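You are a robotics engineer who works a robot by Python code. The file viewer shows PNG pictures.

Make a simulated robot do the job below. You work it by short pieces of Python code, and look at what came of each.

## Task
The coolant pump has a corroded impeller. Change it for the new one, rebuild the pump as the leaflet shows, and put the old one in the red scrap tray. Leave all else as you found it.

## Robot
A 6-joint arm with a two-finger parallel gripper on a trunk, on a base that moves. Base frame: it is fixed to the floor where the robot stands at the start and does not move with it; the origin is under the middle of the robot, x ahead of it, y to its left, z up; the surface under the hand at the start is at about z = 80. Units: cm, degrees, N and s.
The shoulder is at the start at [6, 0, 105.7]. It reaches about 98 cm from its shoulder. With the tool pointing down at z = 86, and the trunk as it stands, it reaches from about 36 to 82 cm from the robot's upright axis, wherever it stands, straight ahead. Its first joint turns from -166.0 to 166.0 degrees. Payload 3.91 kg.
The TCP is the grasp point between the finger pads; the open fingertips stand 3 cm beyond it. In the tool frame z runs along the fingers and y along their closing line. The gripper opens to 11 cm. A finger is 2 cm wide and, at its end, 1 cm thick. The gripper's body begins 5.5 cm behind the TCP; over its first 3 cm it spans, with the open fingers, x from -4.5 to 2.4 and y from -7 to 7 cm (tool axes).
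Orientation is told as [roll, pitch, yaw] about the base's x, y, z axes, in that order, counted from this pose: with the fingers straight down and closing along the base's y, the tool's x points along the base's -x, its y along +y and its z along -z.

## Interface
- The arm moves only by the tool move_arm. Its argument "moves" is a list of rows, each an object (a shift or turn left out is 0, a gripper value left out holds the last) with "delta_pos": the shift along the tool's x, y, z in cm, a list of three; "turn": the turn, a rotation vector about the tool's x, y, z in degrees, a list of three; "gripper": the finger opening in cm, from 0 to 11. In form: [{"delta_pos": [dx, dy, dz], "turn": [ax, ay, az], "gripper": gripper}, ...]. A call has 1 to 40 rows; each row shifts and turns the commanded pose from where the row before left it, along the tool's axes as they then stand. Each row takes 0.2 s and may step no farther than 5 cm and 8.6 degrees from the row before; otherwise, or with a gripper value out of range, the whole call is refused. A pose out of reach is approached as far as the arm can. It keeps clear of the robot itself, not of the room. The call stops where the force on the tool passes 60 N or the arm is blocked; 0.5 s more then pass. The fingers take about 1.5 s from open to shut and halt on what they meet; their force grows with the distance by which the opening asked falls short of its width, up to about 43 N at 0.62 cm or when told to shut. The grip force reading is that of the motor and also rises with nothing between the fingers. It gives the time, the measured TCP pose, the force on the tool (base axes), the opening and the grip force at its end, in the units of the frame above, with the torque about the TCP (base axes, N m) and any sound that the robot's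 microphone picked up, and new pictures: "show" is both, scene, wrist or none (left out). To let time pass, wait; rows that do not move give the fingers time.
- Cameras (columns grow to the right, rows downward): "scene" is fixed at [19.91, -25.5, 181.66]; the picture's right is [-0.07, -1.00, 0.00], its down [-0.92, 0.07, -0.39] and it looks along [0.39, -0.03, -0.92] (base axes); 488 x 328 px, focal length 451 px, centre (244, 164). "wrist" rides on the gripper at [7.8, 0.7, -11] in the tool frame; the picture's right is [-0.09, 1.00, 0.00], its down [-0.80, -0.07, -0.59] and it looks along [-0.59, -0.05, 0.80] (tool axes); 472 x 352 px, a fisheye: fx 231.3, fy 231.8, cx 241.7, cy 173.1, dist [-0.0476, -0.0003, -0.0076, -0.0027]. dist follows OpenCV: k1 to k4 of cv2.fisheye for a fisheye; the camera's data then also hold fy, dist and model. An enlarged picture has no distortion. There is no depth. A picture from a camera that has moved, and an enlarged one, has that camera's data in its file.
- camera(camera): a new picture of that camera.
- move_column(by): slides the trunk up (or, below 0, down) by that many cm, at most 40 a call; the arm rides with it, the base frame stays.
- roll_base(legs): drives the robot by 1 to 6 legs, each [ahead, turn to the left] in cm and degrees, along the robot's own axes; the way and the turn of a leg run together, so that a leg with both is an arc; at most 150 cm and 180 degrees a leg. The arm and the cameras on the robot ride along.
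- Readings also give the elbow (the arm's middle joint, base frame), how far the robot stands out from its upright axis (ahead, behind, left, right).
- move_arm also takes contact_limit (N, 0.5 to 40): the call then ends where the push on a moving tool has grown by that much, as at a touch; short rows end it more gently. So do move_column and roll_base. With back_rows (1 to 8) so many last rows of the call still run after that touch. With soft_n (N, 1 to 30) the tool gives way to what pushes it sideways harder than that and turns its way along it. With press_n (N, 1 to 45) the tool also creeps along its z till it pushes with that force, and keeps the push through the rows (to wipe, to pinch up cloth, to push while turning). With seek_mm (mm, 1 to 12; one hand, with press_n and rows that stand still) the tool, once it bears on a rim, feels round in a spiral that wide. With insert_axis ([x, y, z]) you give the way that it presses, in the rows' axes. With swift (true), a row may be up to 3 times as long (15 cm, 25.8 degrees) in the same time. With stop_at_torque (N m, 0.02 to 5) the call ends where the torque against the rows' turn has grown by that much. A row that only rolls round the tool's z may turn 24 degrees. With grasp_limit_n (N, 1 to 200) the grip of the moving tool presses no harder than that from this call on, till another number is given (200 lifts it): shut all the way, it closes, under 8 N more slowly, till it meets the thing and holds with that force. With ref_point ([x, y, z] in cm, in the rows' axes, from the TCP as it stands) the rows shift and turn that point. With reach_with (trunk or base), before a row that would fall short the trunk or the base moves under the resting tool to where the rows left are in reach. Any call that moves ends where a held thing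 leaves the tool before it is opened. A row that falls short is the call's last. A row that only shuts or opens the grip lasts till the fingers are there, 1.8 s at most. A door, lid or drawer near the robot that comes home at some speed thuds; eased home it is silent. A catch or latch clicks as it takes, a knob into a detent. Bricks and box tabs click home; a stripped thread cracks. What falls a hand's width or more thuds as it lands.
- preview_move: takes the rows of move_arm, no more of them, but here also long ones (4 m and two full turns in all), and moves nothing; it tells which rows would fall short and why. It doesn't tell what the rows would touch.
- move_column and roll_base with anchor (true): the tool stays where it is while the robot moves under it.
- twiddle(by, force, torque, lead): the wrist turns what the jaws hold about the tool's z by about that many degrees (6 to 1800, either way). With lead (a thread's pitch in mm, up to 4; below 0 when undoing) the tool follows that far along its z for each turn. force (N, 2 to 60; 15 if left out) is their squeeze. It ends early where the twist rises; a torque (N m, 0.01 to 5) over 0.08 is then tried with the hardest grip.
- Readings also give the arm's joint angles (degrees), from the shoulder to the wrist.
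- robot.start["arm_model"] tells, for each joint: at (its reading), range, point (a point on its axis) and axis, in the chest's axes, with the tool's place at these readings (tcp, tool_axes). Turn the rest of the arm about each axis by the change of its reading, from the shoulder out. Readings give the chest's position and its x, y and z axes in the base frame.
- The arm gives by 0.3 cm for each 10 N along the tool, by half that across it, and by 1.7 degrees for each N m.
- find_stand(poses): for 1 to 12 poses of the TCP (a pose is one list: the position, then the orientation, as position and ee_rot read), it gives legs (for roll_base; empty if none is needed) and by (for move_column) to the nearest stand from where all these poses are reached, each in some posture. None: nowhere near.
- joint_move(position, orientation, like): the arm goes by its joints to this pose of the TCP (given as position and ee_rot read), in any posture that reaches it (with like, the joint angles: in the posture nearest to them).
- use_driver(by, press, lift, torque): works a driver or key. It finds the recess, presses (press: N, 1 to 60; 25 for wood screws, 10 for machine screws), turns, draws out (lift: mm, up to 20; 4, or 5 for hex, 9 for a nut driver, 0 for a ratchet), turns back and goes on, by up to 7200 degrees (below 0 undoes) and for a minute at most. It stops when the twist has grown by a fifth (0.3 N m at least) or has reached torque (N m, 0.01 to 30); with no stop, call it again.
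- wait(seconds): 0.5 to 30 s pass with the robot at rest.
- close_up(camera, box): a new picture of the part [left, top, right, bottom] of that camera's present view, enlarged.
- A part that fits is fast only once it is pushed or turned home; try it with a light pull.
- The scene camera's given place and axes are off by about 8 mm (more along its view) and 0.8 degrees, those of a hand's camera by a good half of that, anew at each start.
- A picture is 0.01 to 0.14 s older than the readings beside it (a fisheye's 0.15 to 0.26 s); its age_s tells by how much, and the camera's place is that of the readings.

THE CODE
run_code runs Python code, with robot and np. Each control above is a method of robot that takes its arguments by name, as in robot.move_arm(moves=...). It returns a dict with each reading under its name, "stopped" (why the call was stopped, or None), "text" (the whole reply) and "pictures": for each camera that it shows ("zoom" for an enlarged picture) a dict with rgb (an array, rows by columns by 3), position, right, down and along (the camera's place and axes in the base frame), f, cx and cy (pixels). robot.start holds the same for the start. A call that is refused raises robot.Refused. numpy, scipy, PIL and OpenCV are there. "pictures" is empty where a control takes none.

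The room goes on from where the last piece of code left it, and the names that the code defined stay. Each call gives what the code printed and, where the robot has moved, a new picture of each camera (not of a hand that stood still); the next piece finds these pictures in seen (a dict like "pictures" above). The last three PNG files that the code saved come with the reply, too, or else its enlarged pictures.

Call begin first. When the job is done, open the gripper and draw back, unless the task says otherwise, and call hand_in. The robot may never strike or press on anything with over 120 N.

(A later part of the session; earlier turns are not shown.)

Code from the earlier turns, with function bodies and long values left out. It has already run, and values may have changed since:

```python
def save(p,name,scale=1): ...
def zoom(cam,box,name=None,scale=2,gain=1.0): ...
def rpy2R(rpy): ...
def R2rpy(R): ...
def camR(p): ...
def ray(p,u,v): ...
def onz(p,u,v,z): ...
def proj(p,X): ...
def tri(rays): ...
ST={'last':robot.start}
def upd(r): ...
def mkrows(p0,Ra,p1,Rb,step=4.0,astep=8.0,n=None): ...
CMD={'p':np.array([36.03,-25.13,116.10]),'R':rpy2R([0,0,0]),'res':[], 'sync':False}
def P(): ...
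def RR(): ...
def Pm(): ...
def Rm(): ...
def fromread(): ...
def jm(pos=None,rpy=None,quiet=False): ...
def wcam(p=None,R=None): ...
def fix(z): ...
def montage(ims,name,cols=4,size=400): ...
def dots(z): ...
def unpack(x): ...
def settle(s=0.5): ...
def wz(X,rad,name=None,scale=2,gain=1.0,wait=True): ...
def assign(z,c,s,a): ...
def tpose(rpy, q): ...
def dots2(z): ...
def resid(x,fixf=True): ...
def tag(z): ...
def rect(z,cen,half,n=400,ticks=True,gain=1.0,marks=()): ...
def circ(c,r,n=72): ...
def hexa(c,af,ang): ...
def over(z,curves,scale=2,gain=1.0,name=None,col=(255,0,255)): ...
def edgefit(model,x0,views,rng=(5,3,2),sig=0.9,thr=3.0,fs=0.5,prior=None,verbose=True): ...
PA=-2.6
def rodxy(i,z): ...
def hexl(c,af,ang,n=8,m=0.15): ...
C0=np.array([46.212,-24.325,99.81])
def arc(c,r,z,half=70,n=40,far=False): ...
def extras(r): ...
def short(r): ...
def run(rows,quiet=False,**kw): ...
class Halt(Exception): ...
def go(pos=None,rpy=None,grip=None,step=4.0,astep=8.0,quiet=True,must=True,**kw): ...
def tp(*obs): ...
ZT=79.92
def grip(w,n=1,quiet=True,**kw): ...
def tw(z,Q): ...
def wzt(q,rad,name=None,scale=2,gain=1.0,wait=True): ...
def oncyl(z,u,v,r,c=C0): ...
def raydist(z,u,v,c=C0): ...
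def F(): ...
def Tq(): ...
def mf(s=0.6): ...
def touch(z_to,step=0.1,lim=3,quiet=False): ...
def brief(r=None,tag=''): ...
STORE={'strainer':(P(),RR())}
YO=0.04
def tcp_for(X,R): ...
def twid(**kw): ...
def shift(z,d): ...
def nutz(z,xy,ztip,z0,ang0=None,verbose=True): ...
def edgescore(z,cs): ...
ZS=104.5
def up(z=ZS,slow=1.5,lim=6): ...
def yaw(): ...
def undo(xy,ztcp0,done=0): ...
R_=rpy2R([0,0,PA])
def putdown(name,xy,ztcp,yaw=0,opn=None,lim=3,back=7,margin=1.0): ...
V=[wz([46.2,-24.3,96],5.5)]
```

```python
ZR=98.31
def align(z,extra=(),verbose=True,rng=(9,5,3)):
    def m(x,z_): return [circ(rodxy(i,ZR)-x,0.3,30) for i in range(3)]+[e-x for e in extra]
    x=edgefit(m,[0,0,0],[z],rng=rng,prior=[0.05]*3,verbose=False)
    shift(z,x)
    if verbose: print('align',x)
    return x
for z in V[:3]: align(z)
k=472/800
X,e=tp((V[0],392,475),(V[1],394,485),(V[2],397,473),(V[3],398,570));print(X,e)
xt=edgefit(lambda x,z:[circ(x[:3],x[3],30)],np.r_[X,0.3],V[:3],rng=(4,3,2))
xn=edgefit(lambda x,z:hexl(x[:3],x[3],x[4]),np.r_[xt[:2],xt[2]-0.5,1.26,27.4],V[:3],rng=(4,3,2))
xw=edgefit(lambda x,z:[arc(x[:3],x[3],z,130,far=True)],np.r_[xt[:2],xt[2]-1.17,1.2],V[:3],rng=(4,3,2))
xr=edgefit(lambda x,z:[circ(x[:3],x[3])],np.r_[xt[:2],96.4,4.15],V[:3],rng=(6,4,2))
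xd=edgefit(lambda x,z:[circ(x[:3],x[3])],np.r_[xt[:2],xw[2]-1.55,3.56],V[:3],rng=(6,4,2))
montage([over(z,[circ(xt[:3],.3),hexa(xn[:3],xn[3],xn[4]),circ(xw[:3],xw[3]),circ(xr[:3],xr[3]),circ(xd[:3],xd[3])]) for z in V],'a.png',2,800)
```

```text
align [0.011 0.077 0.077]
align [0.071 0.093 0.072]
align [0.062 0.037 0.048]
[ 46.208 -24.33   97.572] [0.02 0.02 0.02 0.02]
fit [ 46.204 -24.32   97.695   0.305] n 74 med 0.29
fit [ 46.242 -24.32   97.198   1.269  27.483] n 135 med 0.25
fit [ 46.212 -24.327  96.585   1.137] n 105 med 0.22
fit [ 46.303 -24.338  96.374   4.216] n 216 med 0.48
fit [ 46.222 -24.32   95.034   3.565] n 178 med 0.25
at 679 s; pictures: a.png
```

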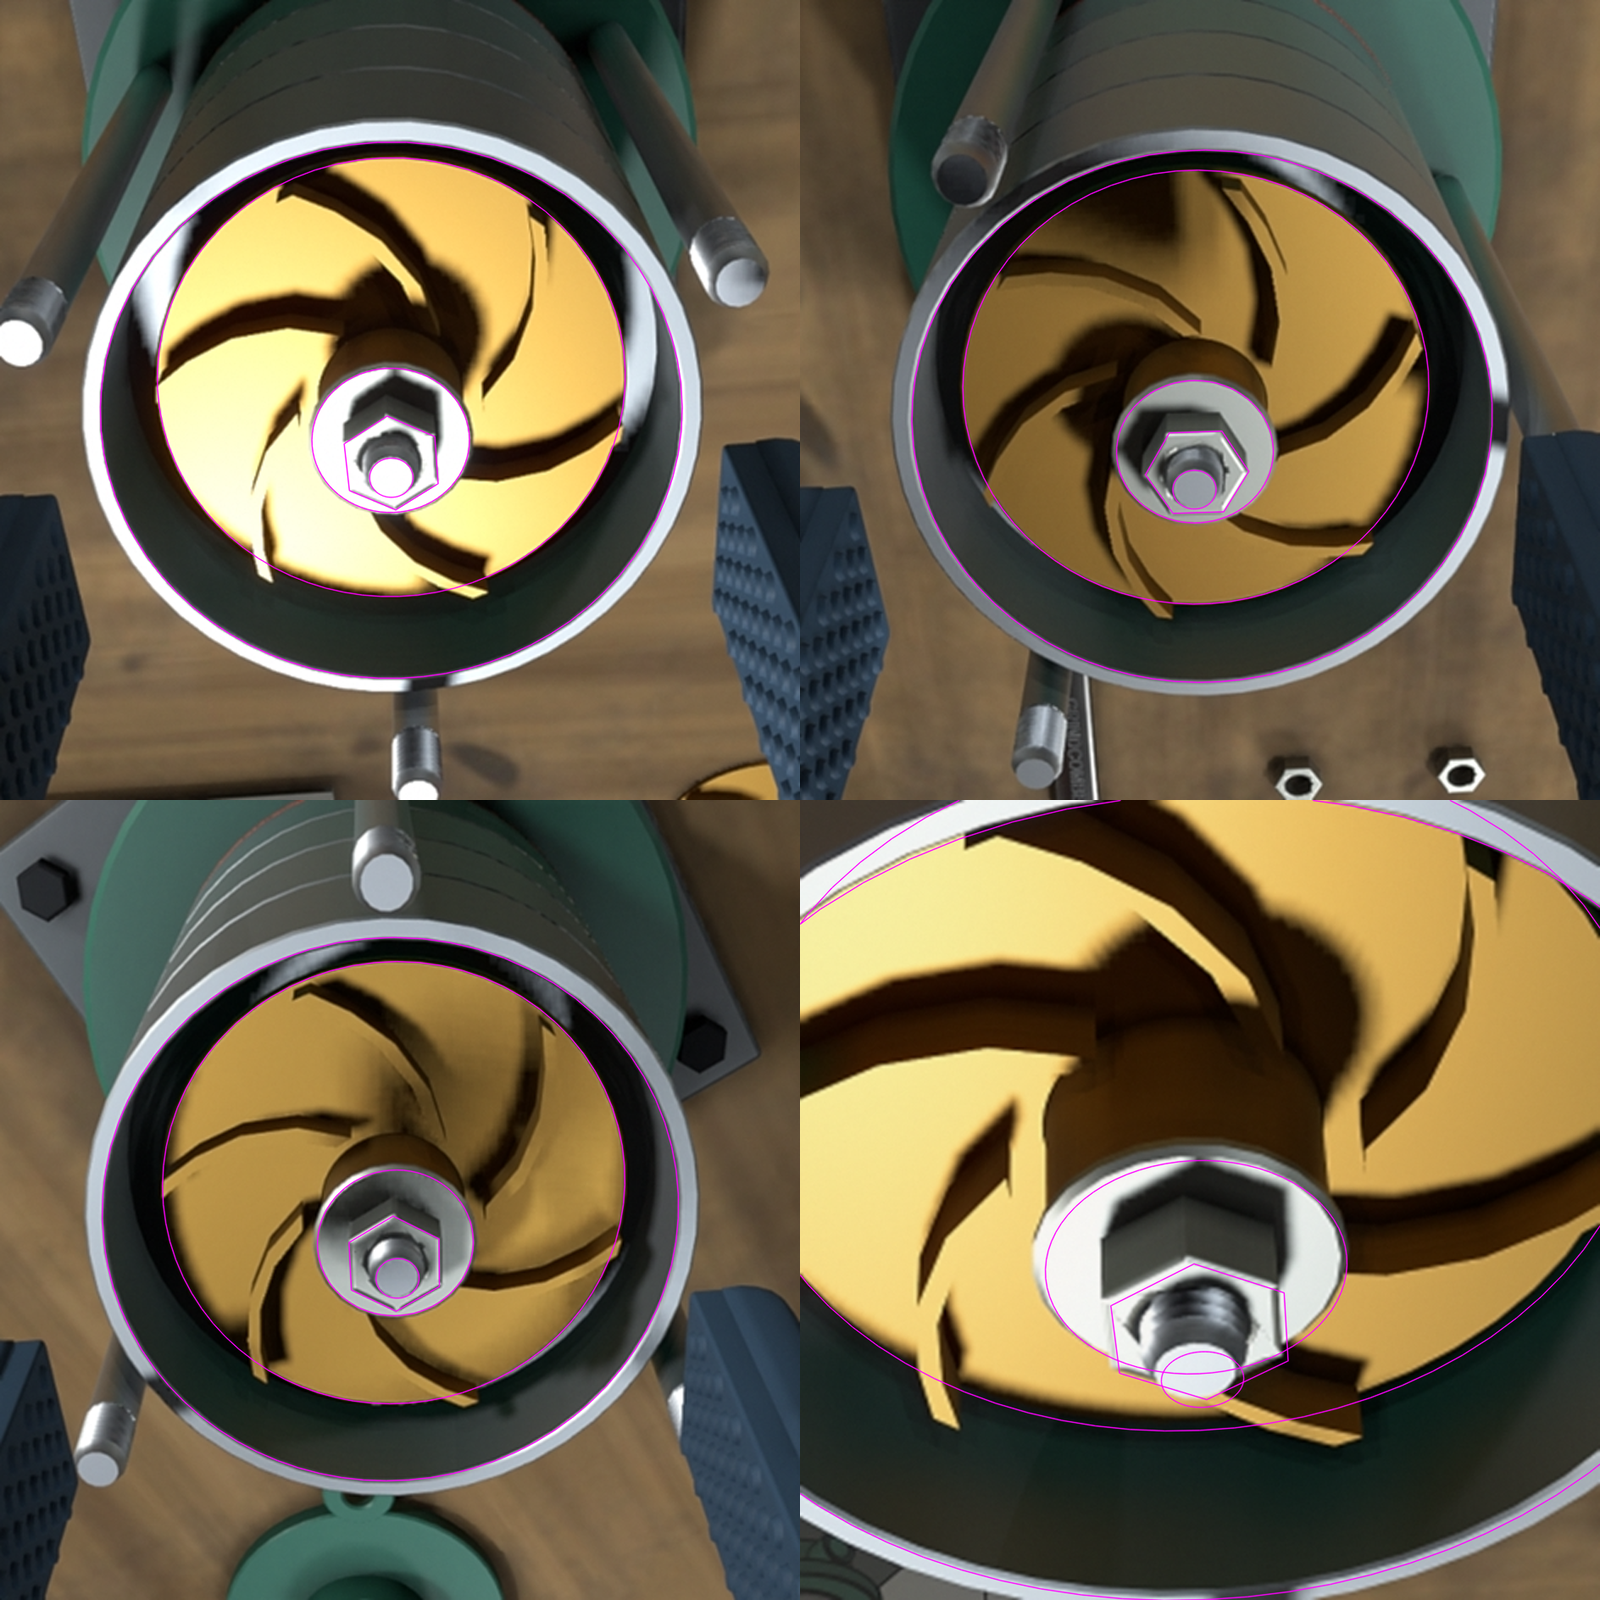

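```python
ZSH=97.70
def servo(name=None,shaft=True,rad=6.5,verbose=True):
    z=wz([C0[0],C0[1],97.8],rad,name)
    align(z,[circ([C0[0],C0[1],ZSH],0.3,30)] if shaft else [],verbose=False)
    d=z['tp']-P()
    if verbose: print('servo',d,'meas-true',Pm()-z['tp'])
    if np.linalg.norm(d)>0.35: raise Halt('servo off')
    CMD['p']=z['tp'].copy();return z
R_=rpy2R([0,0,PA]);go(tcp_for([C0[0],C0[1],103.5],R_),R_,grip=2.4);jm()
z=servo('a.png')
go(tcp_for([C0[0],C0[1],101.5],R_))
print(touch(99.70,step=0.3,lim=4))
grip(0,quiet=False);print(mf())
for i in range(6):
    r=run([{'turn':[0,0,-2]}],quiet=True);settle();print(r['ee_rot'],F(),Tq(),ST['last']['opening'],extras(r))
zz=wzt([0,0,3],5,'b.png');
```

```text
t 680.7 pos [46.11, -24.22, 103.58] rot [0.2, 0.1, -2.7] F [0.4, 0.7, -0.1] T [0.01, 0.0, 0.0] open 2.45 gf 0.0  
servo [-0.065  0.035  0.083] meas-true [-0.045  0.11  -0.003]
False
 t 684.9 pos [46.33, -24.39, 99.73] rot [0.2, 0.1, -2.7] F [0.2, 0.4, 4.2] T [0.06, 0.02, 0.05] open 1.19 gf 43.5  {'mean force': [-0.35, -0.09, 0.6]}
[-0.65  0.08  3.12]
[0.2, 0.1, -0.9] [-0.21  0.17  2.73] [ 0.   -0.04 -0.06] 1.19 {}
[0.1, 0.1, 1.0] [-0.21  0.23  3.01] [ 0.12 -0.05 -0.01] 1.19 {}
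[0.3, 0.0, 3.0] [-0.5   0.1   3.26] [ 0.07  0.01 -0.03] 1.19 {}
[0.1, 0.1, 5.0] [-0.48 -0.14  2.92] [ 0.06  0.05 -0.05] 1.19 {}
[0.2, 0.0, 7.0] [-0.46  0.18  3.64] [ 0.01  0.01 -0.05] 1.19 {}
[0.2, 0.1, 9.0] [0.02 0.12 3.49] [0.01 0.01 0.01] 1.19 {}
at 692 s; pictures: scene, wrist, a.png, b.png
```

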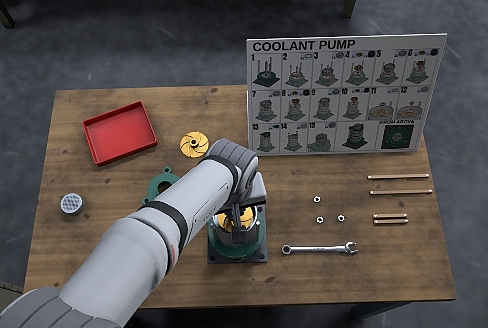

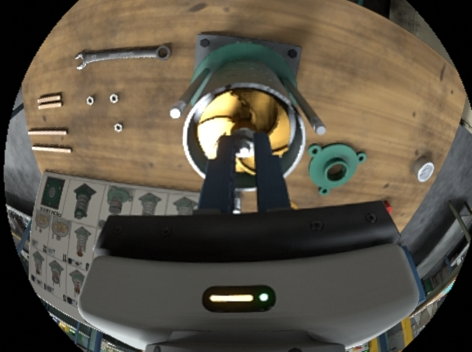

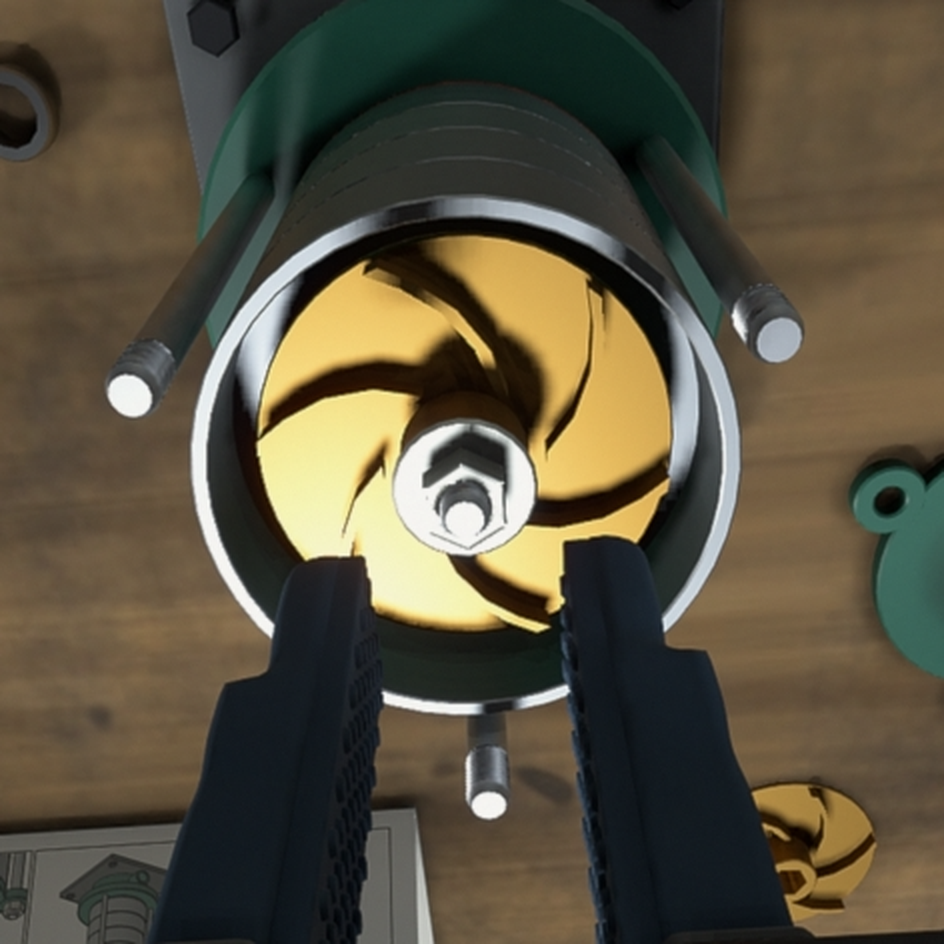

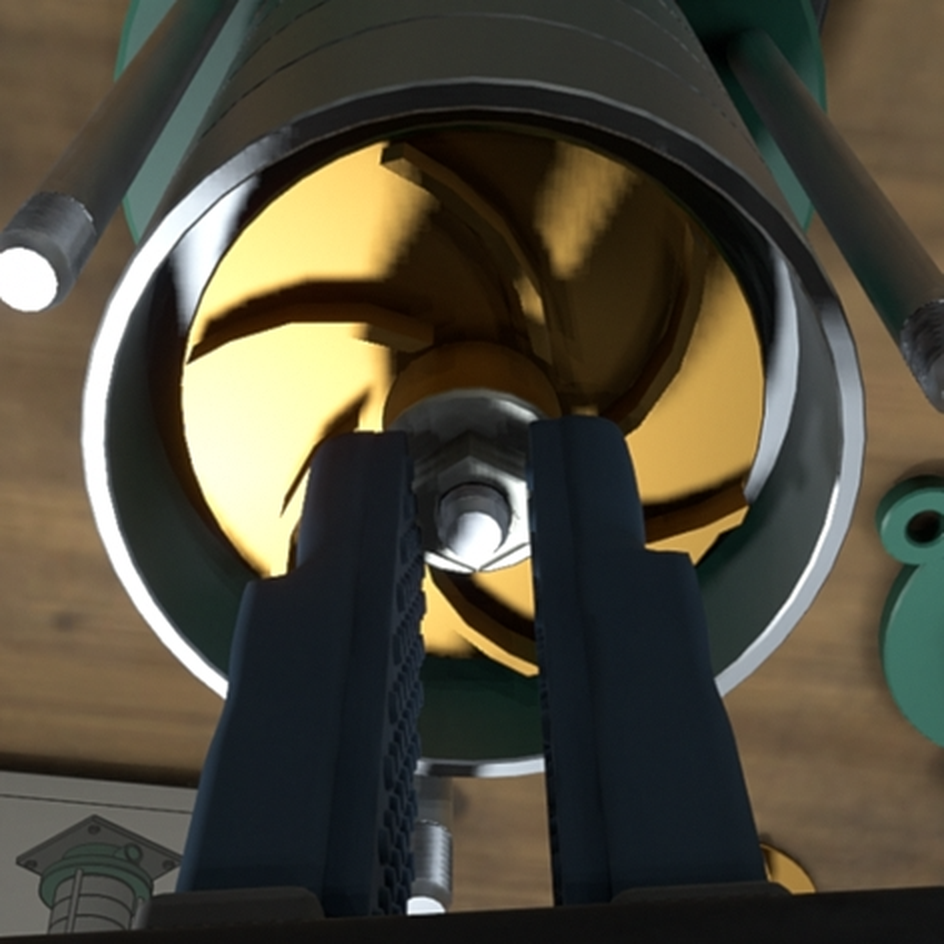

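```python
montage([rect(z_,[C0[0],C0[1],95.4],4.5,600) for z_ in (z,zz)],'a.png',2,600)
undo(C0,99.72,12)
zz=wzt([0,0,3],3,'b.png');
```

```text
t 755.8 pos [46.12, -24.37, 99.95] rot [0.8, -0.5, 119.6] F [-0.1, 0.0, -0.2] T [0.0, 0.0, 0.03] open 2.12 gf 0.1  {'mean force': [-0.08, 0.05, 0.06], 'fingers rolled': -831.0, 'strokes': 7}
 t 808.5 pos [46.06, -24.38, 100.78] rot [0.5, -0.1, 119.3] F [0.8, 1.9, -0.1] T [-0.01, -0.02, 0.01] open 1.24 gf 21.4 STOP: it has come off its thread and is still held {'fingers rolled': -720.0, 'strokes': 5}
total 1563.0
at 809 s; pictures: scene, wrist, a.png, b.png
```

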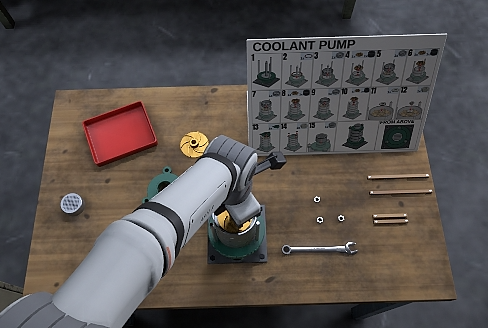

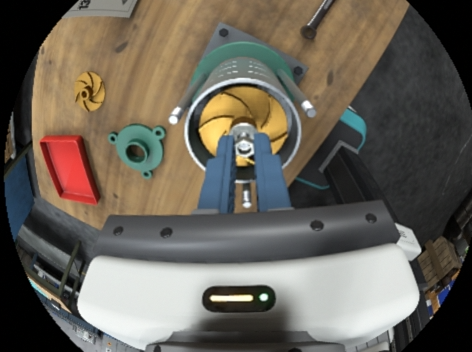

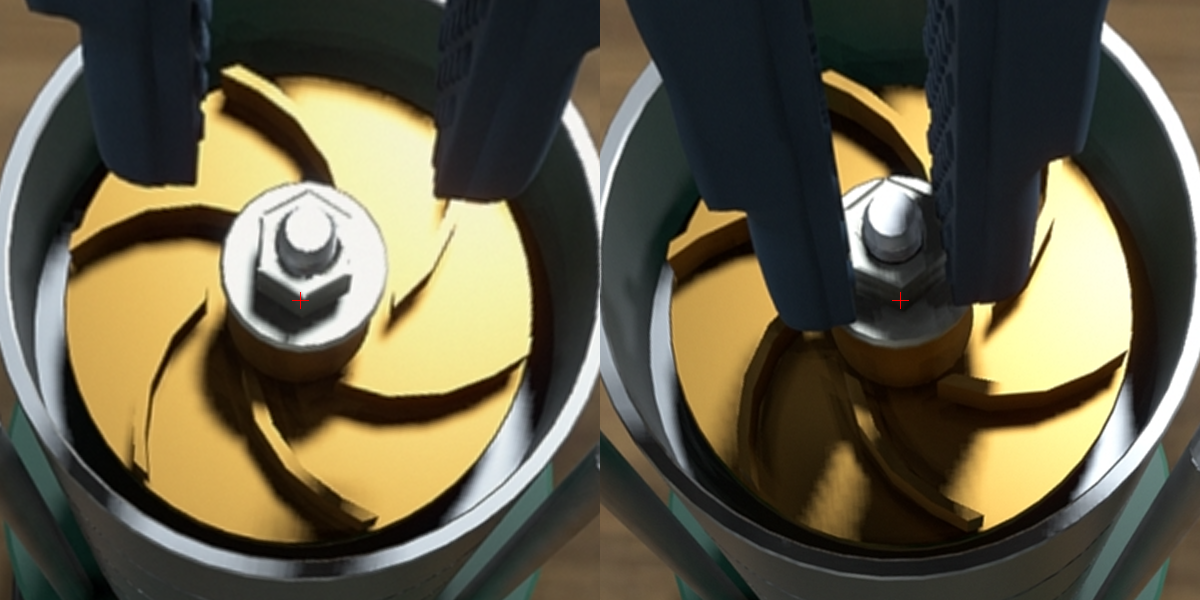

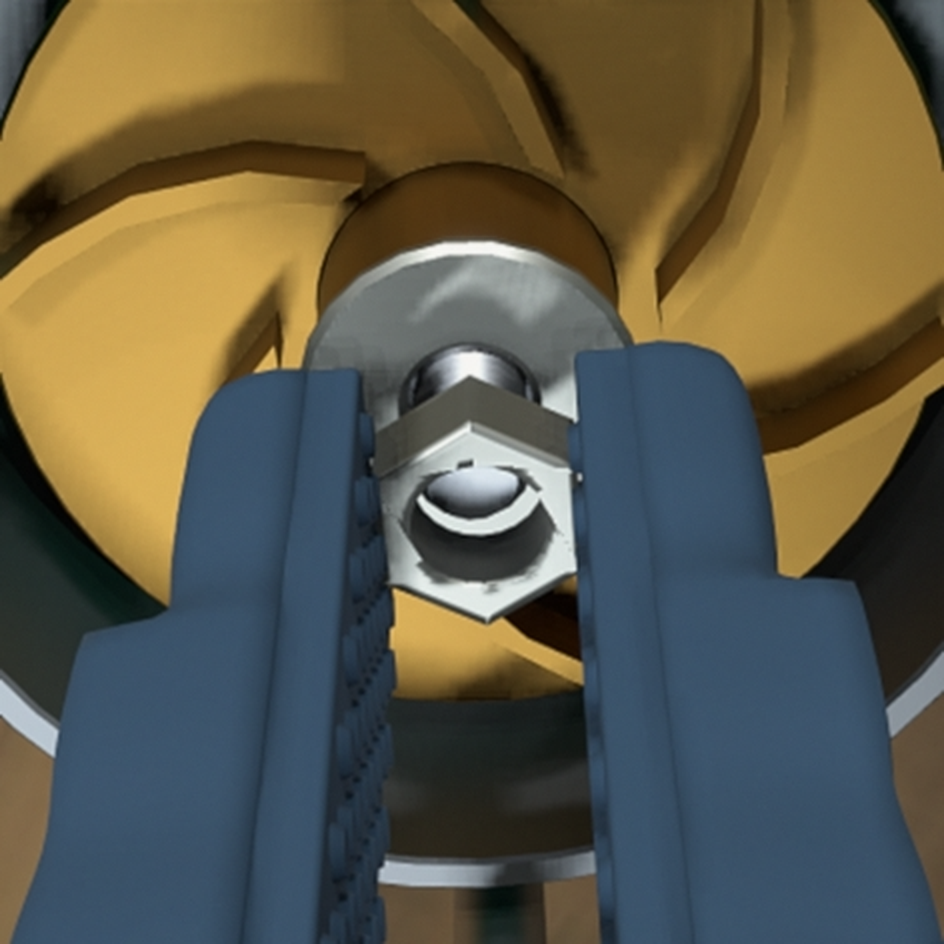

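```python
up()
putdown('nutS',(53,-49),83.07)
zn=wz([53,-49,80.5],2.5)
xn=edgefit(lambda x,z:hexl([x[0],x[1],ZT+0.65],1.27,x[2]),[53,-49,30],[zn],rng=(20,10,5,3));NS=xn
go([50,-45,ZS])
R_=rpy2R([0,0,PA]);go(tcp_for([C0[0],C0[1],103.5],R_),R_,grip=3.2);jm()
z=servo('a.png')
xw=edgefit(lambda x,z:[arc([x[0],x[1],96.56],x[2],z,150,far=True)],np.r_[C0[:2],1.15],[z],rng=(6,4,2))
go(tcp_for([xw[0],xw[1],101],R_))
print(touch(99.16,step=0.2,lim=4))
grip(0,quiet=False,grasp_limit_n=15);print(mf());brief()
zz=wzt([0,0,3],3,'b.png');
```

```text
t 820.8 pos [52.89, -48.97, 83.1] rot [0.0, -0.2, 0.2] F [-0.9, 0.2, 0.7] T [0.02, 0.03, -0.02] open 1.22 gf 43.2 STOP: stopped in row 15: the force on the tool changed by as much as was asked; the commanded po 
fit [ 52.982 -48.927  29.861] n 40 med 0.3
 t 827.4 pos [46.16, -24.36, 103.58] rot [-0.2, 0.2, -2.7] F [0.1, 0.4, -0.4] T [0.02, 0.0, 0.0] open 3.2 gf 0.1  
servo [-0.015  0.029  0.047] meas-true [-0.026 -0.044  0.033]
fit [ 46.237 -24.317   1.134] n 40 med 0.14
False
 t 832.0 pos [46.25, -24.34, 99.07] rot [-0.2, 0.1, -2.7] F [-1.0, -0.3, 1.4] T [-0.01, 0.0, 0.0] open 2.32 gf 12.2  {'mean force': [-0.03, 0.12, 0.49]}
[-0.15 -0.31  0.75]
 t 832.6 pos [46.25, -24.34, 99.07] rot [-0.2, 0.1, -2.7] F [0.5, 0.7, 0.7] T [-0.03, 0.0, -0.02] open 2.32 gf 12.7  {'mean force': [-0.15, -0.31, 0.75]}
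at 833 s; pictures: scene, wrist, a.png, b.png
```

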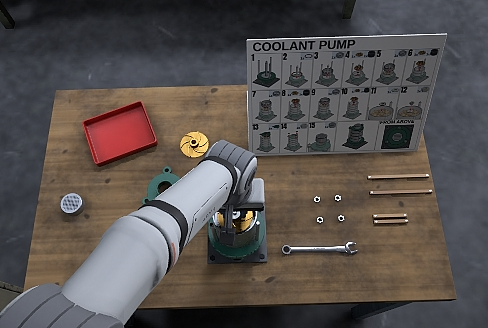

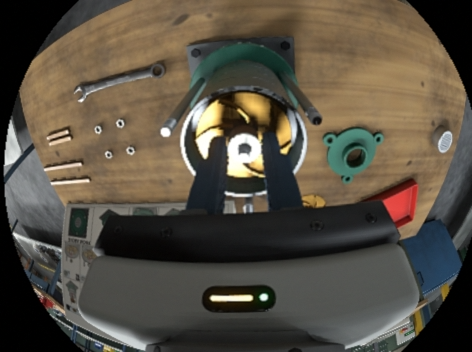

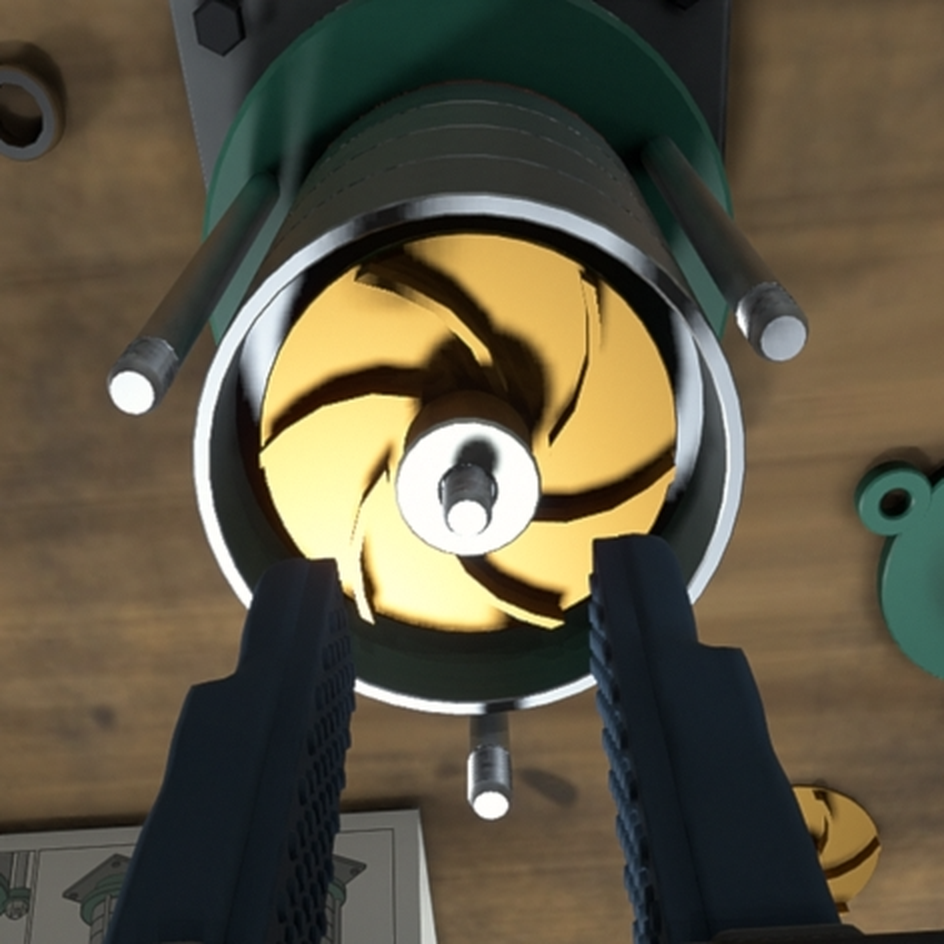

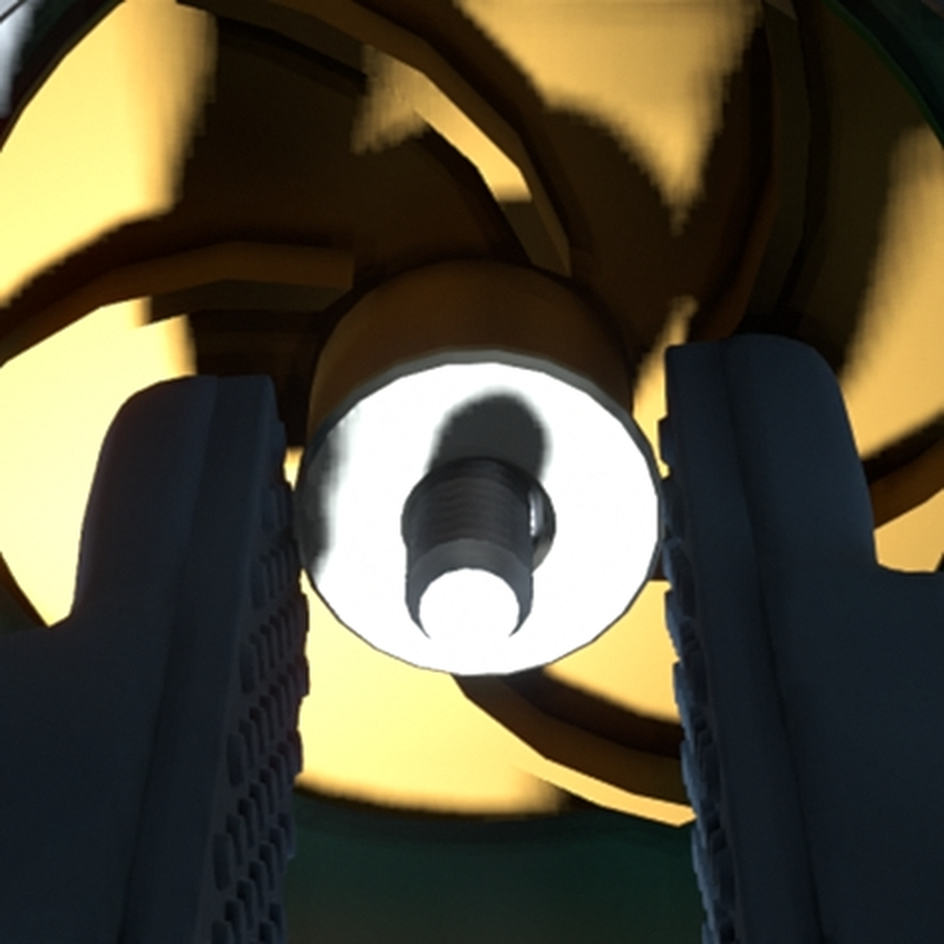

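```python
go(P()+[0,-0.04,0.1])
up(slow=1.6,lim=4)
zw1=wzt([0,0,2.7],2.2,'a.png');brief()
def infit(z,model,x0,**kw):
    """fit a model given in tool coordinates"""
    return edgefit(lambda x,z_:[tw(z_,m) for m in model(x)],x0,[z],**kw)
xin=infit(zw1,lambda x:[circ([x[0],x[1],x[2]],1.14)],[0,YO,2.6],rng=(14,8,4,2))
print(xin)
```

```text
t 836.5 pos [46.29, -24.52, 104.5] rot [-0.2, 0.1, -2.7] F [0.4, 1.6, -1.3] T [0.03, -0.02, 0.02] open 2.32 gf 12.9  {'mean force': [-0.41, -0.07, 0.11]}
fit [-0.031  0.033  2.609] n 66 med 0.19
[-0.031  0.033  2.609]
at 837 s; pictures: scene, wrist, a.png
```

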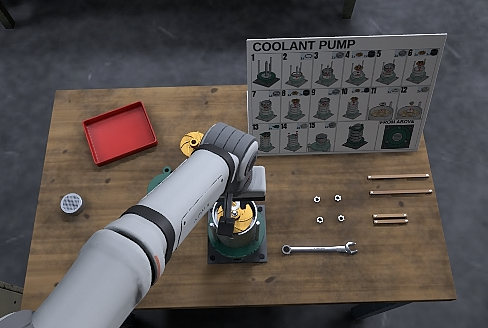

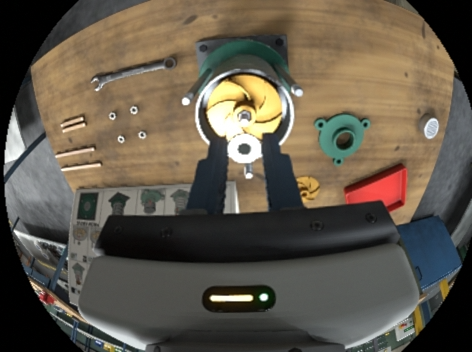

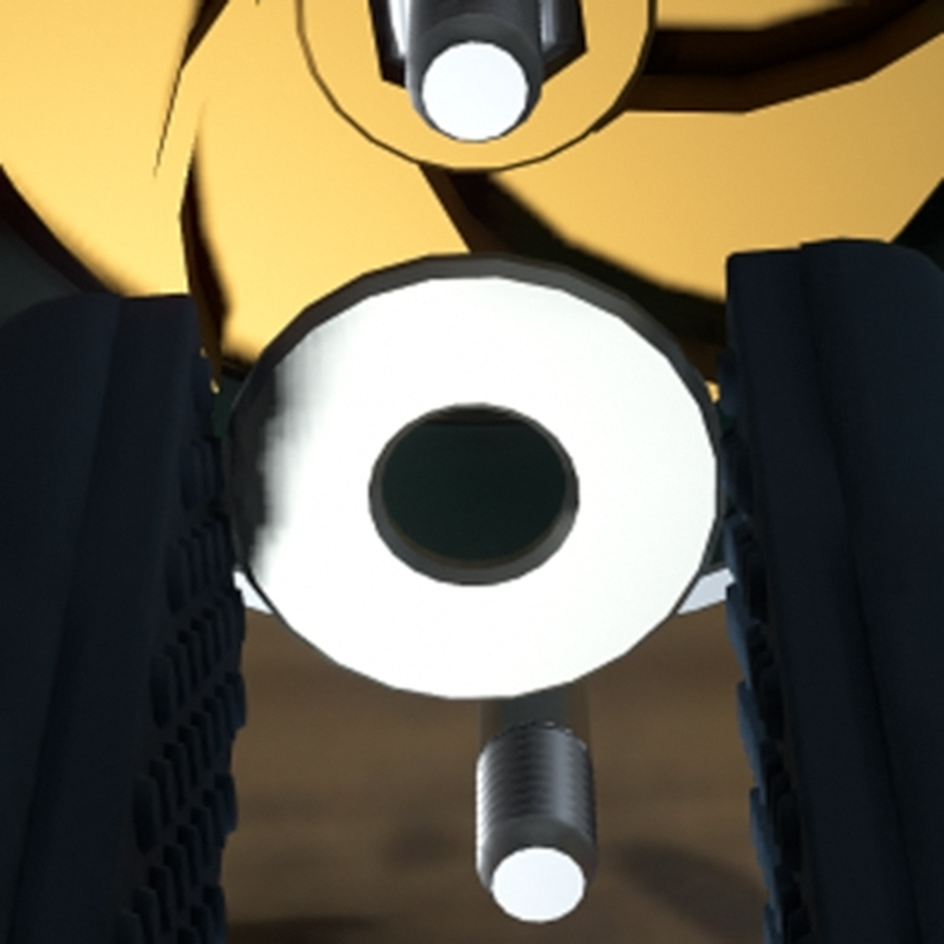

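```python
putdown('washer',(NS[0]-0.03,NS[1]-0.035),83.33,lim=2.2,opn=3.2)
wz([53,-49,80.5],2.5,'b.png')
go([50,-45,ZS])
R_=rpy2R([0,0,PA]);go(tcp_for([C0[0],C0[1],103.5],R_),R_,grip=3.2);jm()
z=servo('a.png')
zh=wz([C0[0],C0[1],96.5],2,'c.png');align(zh,[circ([C0[0],C0[1],ZSH],0.3,30)])
xh=edgefit(lambda x,z:hexl([x[0],x[1],96.41],x[2],x[3]),np.r_[C0[:2],1.26,27.4],[zh],rng=(8,5,3))
xb=edgefit(lambda x,z:[arc([x[0],x[1],x[2]],1.035,z,170,far=True)],np.r_[C0[:2],96.41],[zh],rng=(8,5,3))
```

```text
t 844.1 pos [53.04, -48.95, 83.2] rot [-0.1, 0.0, 0.2] F [0.2, 0.4, 1.2] T [-0.03, 0.0, -0.02] open 2.32 gf 12.6 STOP: stopped in row 15: the force on the tool changed by as much as was asked; the commanded po 
 t 850.5 pos [46.25, -24.36, 103.53] rot [0.0, 0.1, -2.7] F [0.3, -0.2, -0.4] T [-0.01, 0.04, 0.03] open 3.22 gf 0.0  
servo [0.033 0.032 0.076] meas-true [ 0.007 -0.037 -0.046]
align [-0.054  0.024  0.169]
fit [ 46.244 -24.323   1.276  31.117] n 37 med 0.2
fit [ 46.168 -24.314  96.586] n 40 med 0.25
at 852 s; pictures: scene, wrist, b.png, a.png, c.png
```

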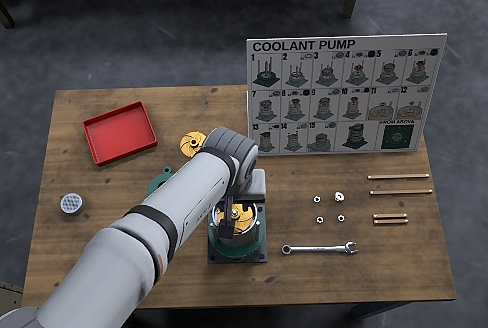

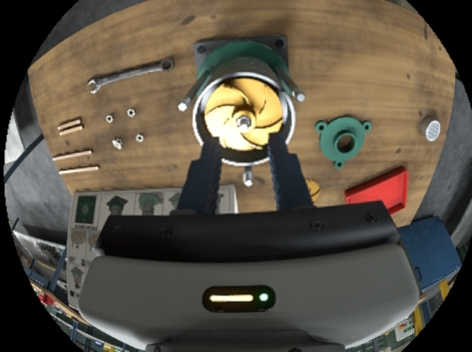

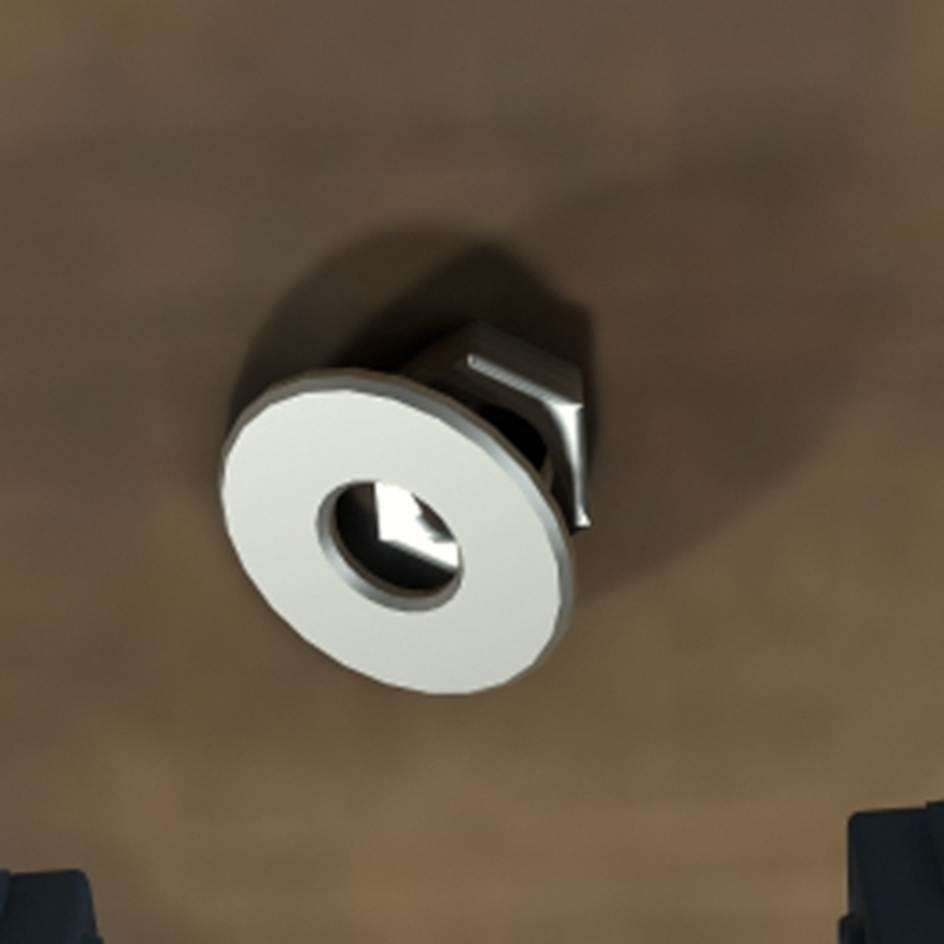

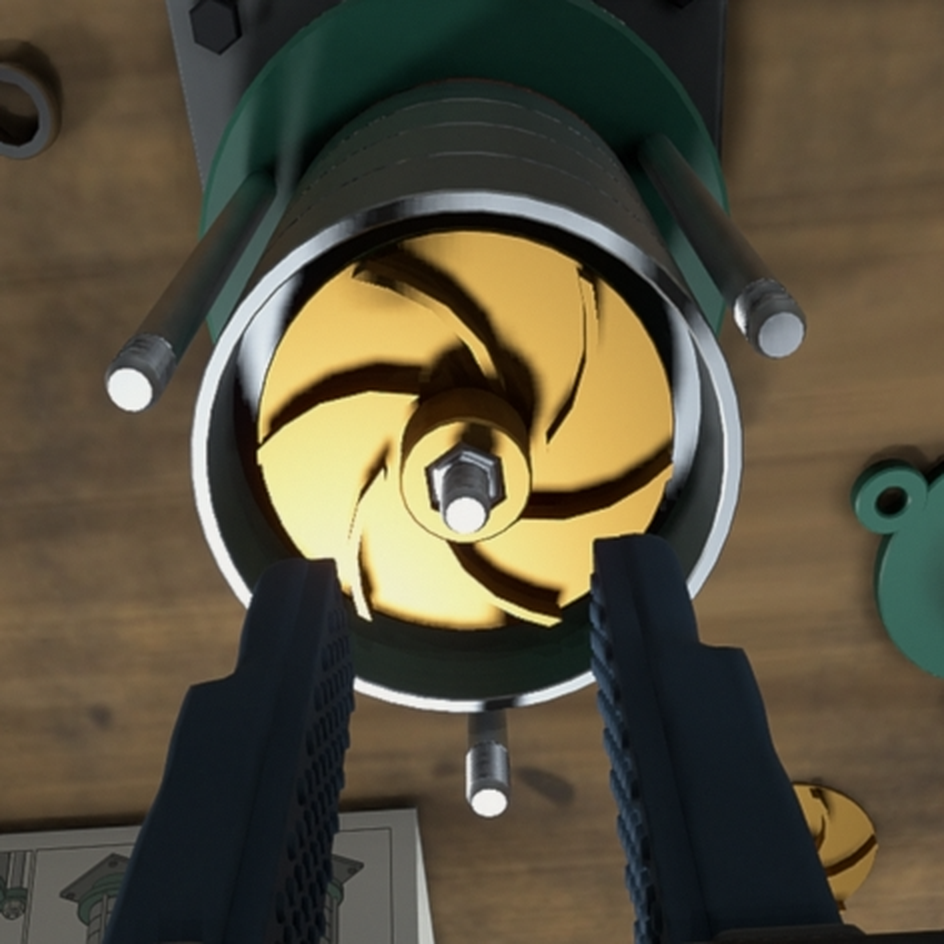

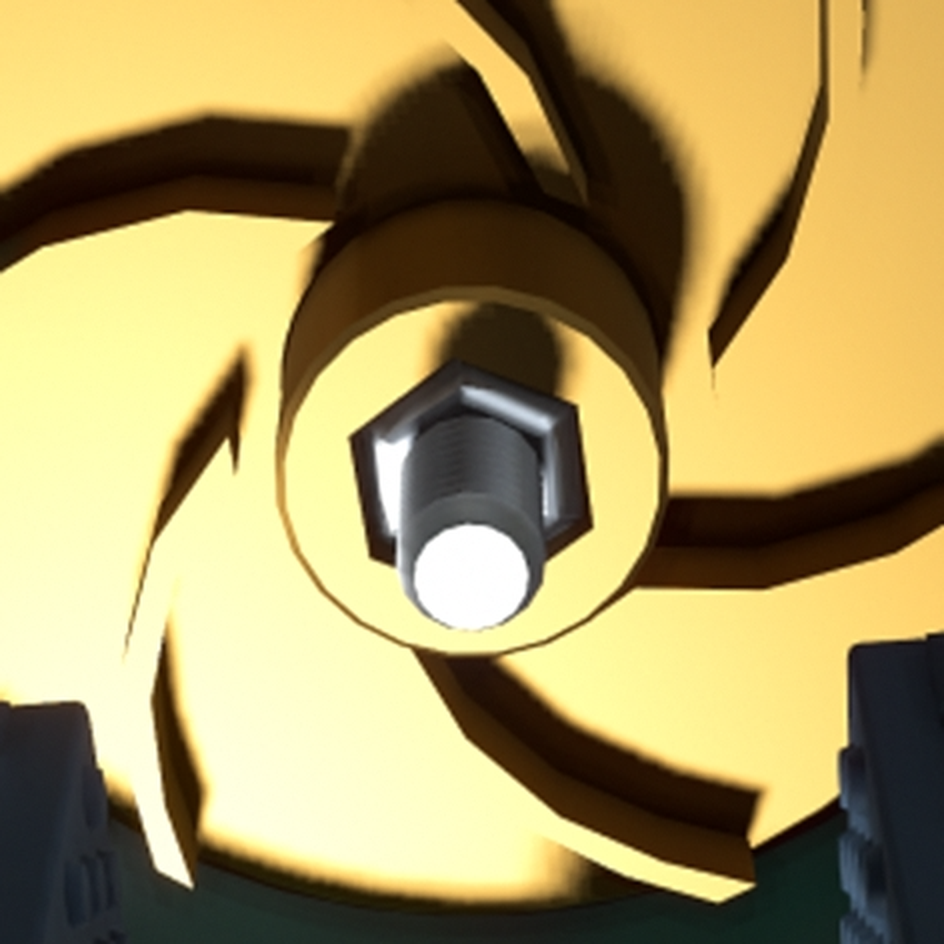

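```python
go(tcp_for([xh[0]-0.02,xh[1],101],R_))
print(touch(98.68,step=0.2,lim=4))
grip(0,quiet=False,grasp_limit_n=200);print(mf())
for i in range(3):
    r=go(P()+[0,0,0.15]);print(mf(),Tq(),extras(r))
    if abs(F()[2])>15: raise Halt('stuck')
up(z=105.5,slow=3.0)
print(mf());zi=wzt([0,0,3],4.5,'a.png')
putdown('imp4',(47,13),83.78,yaw=PA,lim=4,margin=1.2)
wz([47,13,81],4.5,'b.png')
go([47,10,ZS]);go(tcp_for([C0[0],C0[1],103.5],R_),R_,grip=4.5);jm()
z=servo('c.png',rad=6)
```

```text
False
 t 855.7 pos [46.25, -24.34, 98.6] rot [0.1, 0.0, -2.5] F [0.3, -0.9, 0.2] T [-0.03, 0.03, 0.03] open 2.1 gf 42.6  {'mean force': [0.02, -0.42, 0.54]}
[-0.2  -1.42  0.64]
[-0.16 -0.31 -1.2 ] [ 0.03  0.   -0.03] {}
[ 1.26 -0.2  -0.83] [ 0.   -0.06 -0.04] {}
[-0.3  -0.11 -1.03] [-0.01  0.02 -0.04] {}
[ 0.13 -0.02 -0.85]
 t 873.3 pos [47.07, 13.07, 83.76] rot [-0.1, 0.3, -2.5] F [0.4, 0.0, -1.2] T [0.02, -0.03, -0.01] open 2.1 gf 43.0 STOP: stopped in row 17: the force on the tool changed by as much as was asked; the commanded po 
 t 880.4 pos [46.13, -24.34, 103.49] rot [-0.1, 0.3, -2.5] F [-0.2, 0.3, 0.2] T [-0.06, -0.03, -0.02] open 4.45 gf 0.0  
servo [0.013 0.075 0.053] meas-true [-0.073 -0.08  -0.093]
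at 881 s; pictures: scene, wrist, a.png, b.png, c.png
```

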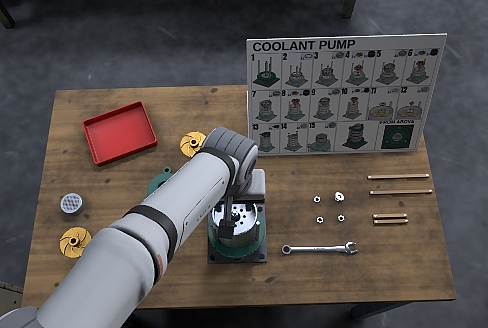

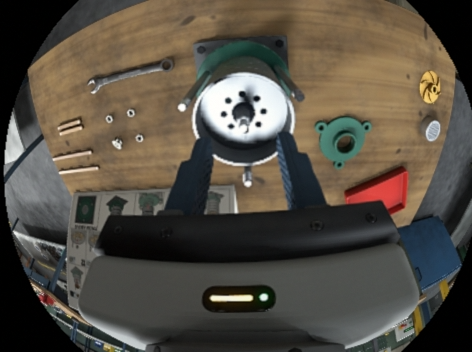

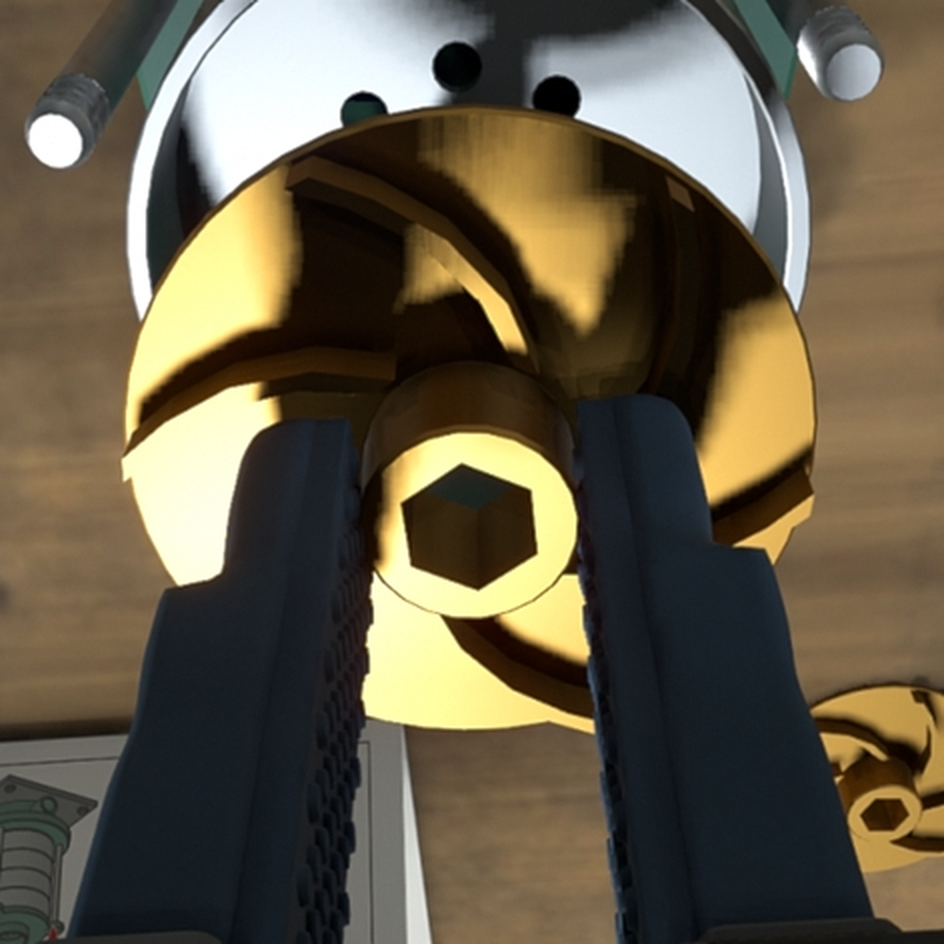

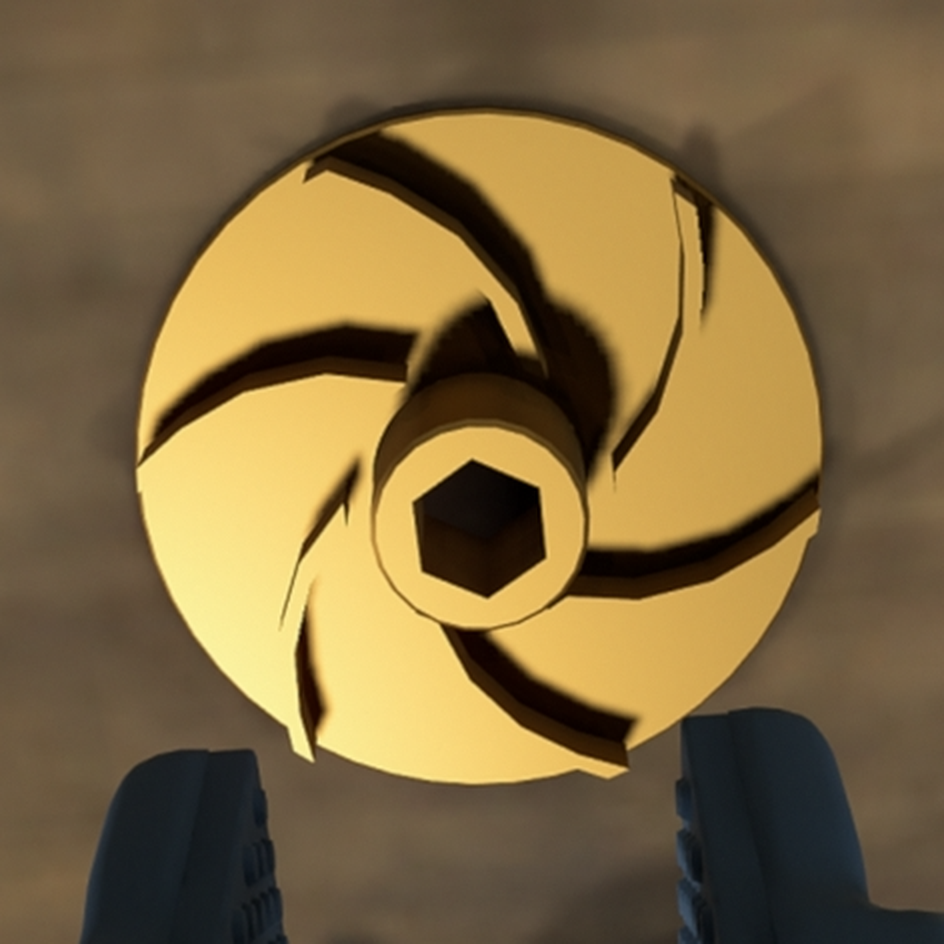

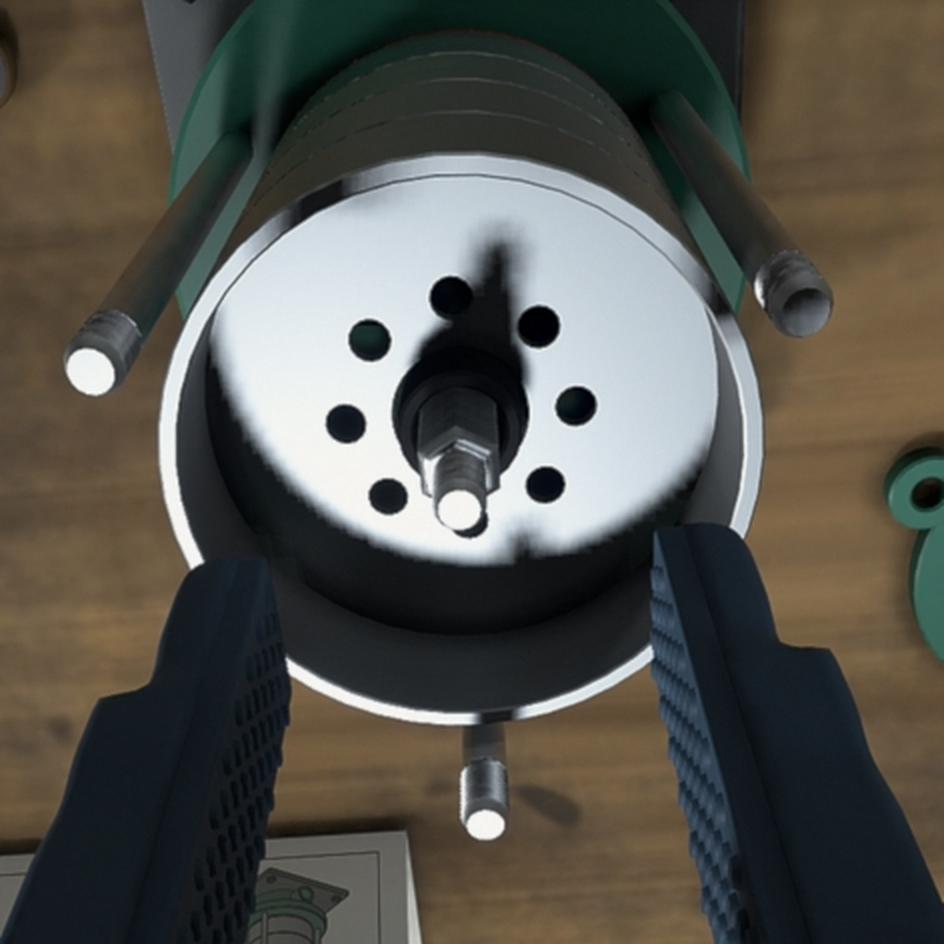

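```python
def gam(a,g=0.5): return (255*(a/255.)**g).astype(np.uint8)
V=[]
for yw,dx in((PA,0),(PA+90,0),(PA-90,0),(PA-150,0)):
    R2=rpy2R([0,0,yw]);go(tcp_for([C0[0],C0[1],102.5],R2),R2)
    z=servo(rad=6.5);z2=wz([C0[0],C0[1],95.3],2.4,wait=False);z2['tp']=z['tp'].copy();fix(z2);V.append(z2)
go(tcp_for([C0[0],C0[1],103.5],R_),R_)
montage([gam(z['rgb']) for z in V],'a.png',2,800)
```

```text
servo [ 0.011 -0.072 -0.064] meas-true [-0.021 -0.053 -0.016]
servo [0.106 0.053 0.114] meas-true [-0.038  0.013 -0.154]
 t 887.2 pos [46.15, -24.02, 102.51] rot [0.4, 0.2, 141.9] F [-0.5, 0.1, -0.5] T [-0.04, 0.01, -0.01] open 4.45 gf 0.0  {'out of reach, approached as far as the arm can': 'row 8 (row 8: joint 6 at its end (1 is at the shoulder); short by 0.1 cm and 8.0 degrees)'}
Traceback (most recent call last):
  File "code45", line 5, in <module>
    R2=rpy2R([0,0,yw]);go(tcp_for([C0[0],C0[1],102.5],R2),R2)
                       ~~^^^^^^^^^^^^^^^^^^^^^^^^^^^^^^^^^^^^
  File "code22", line 31, in go
    if must and not('contact_limit' in kw or 'stop_at_torque' in kw) or short(r): raise Halt(r['stopped'] or 'short')
                                                                                  ^^^^^^^^^^^^^^^^^^^^^^^^^^^^^^^^^^^
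Halt: short
at 887 s; pictures: scene, wrist, 566_zoom.png, 569_zoom.png, 570_zoom.png
```

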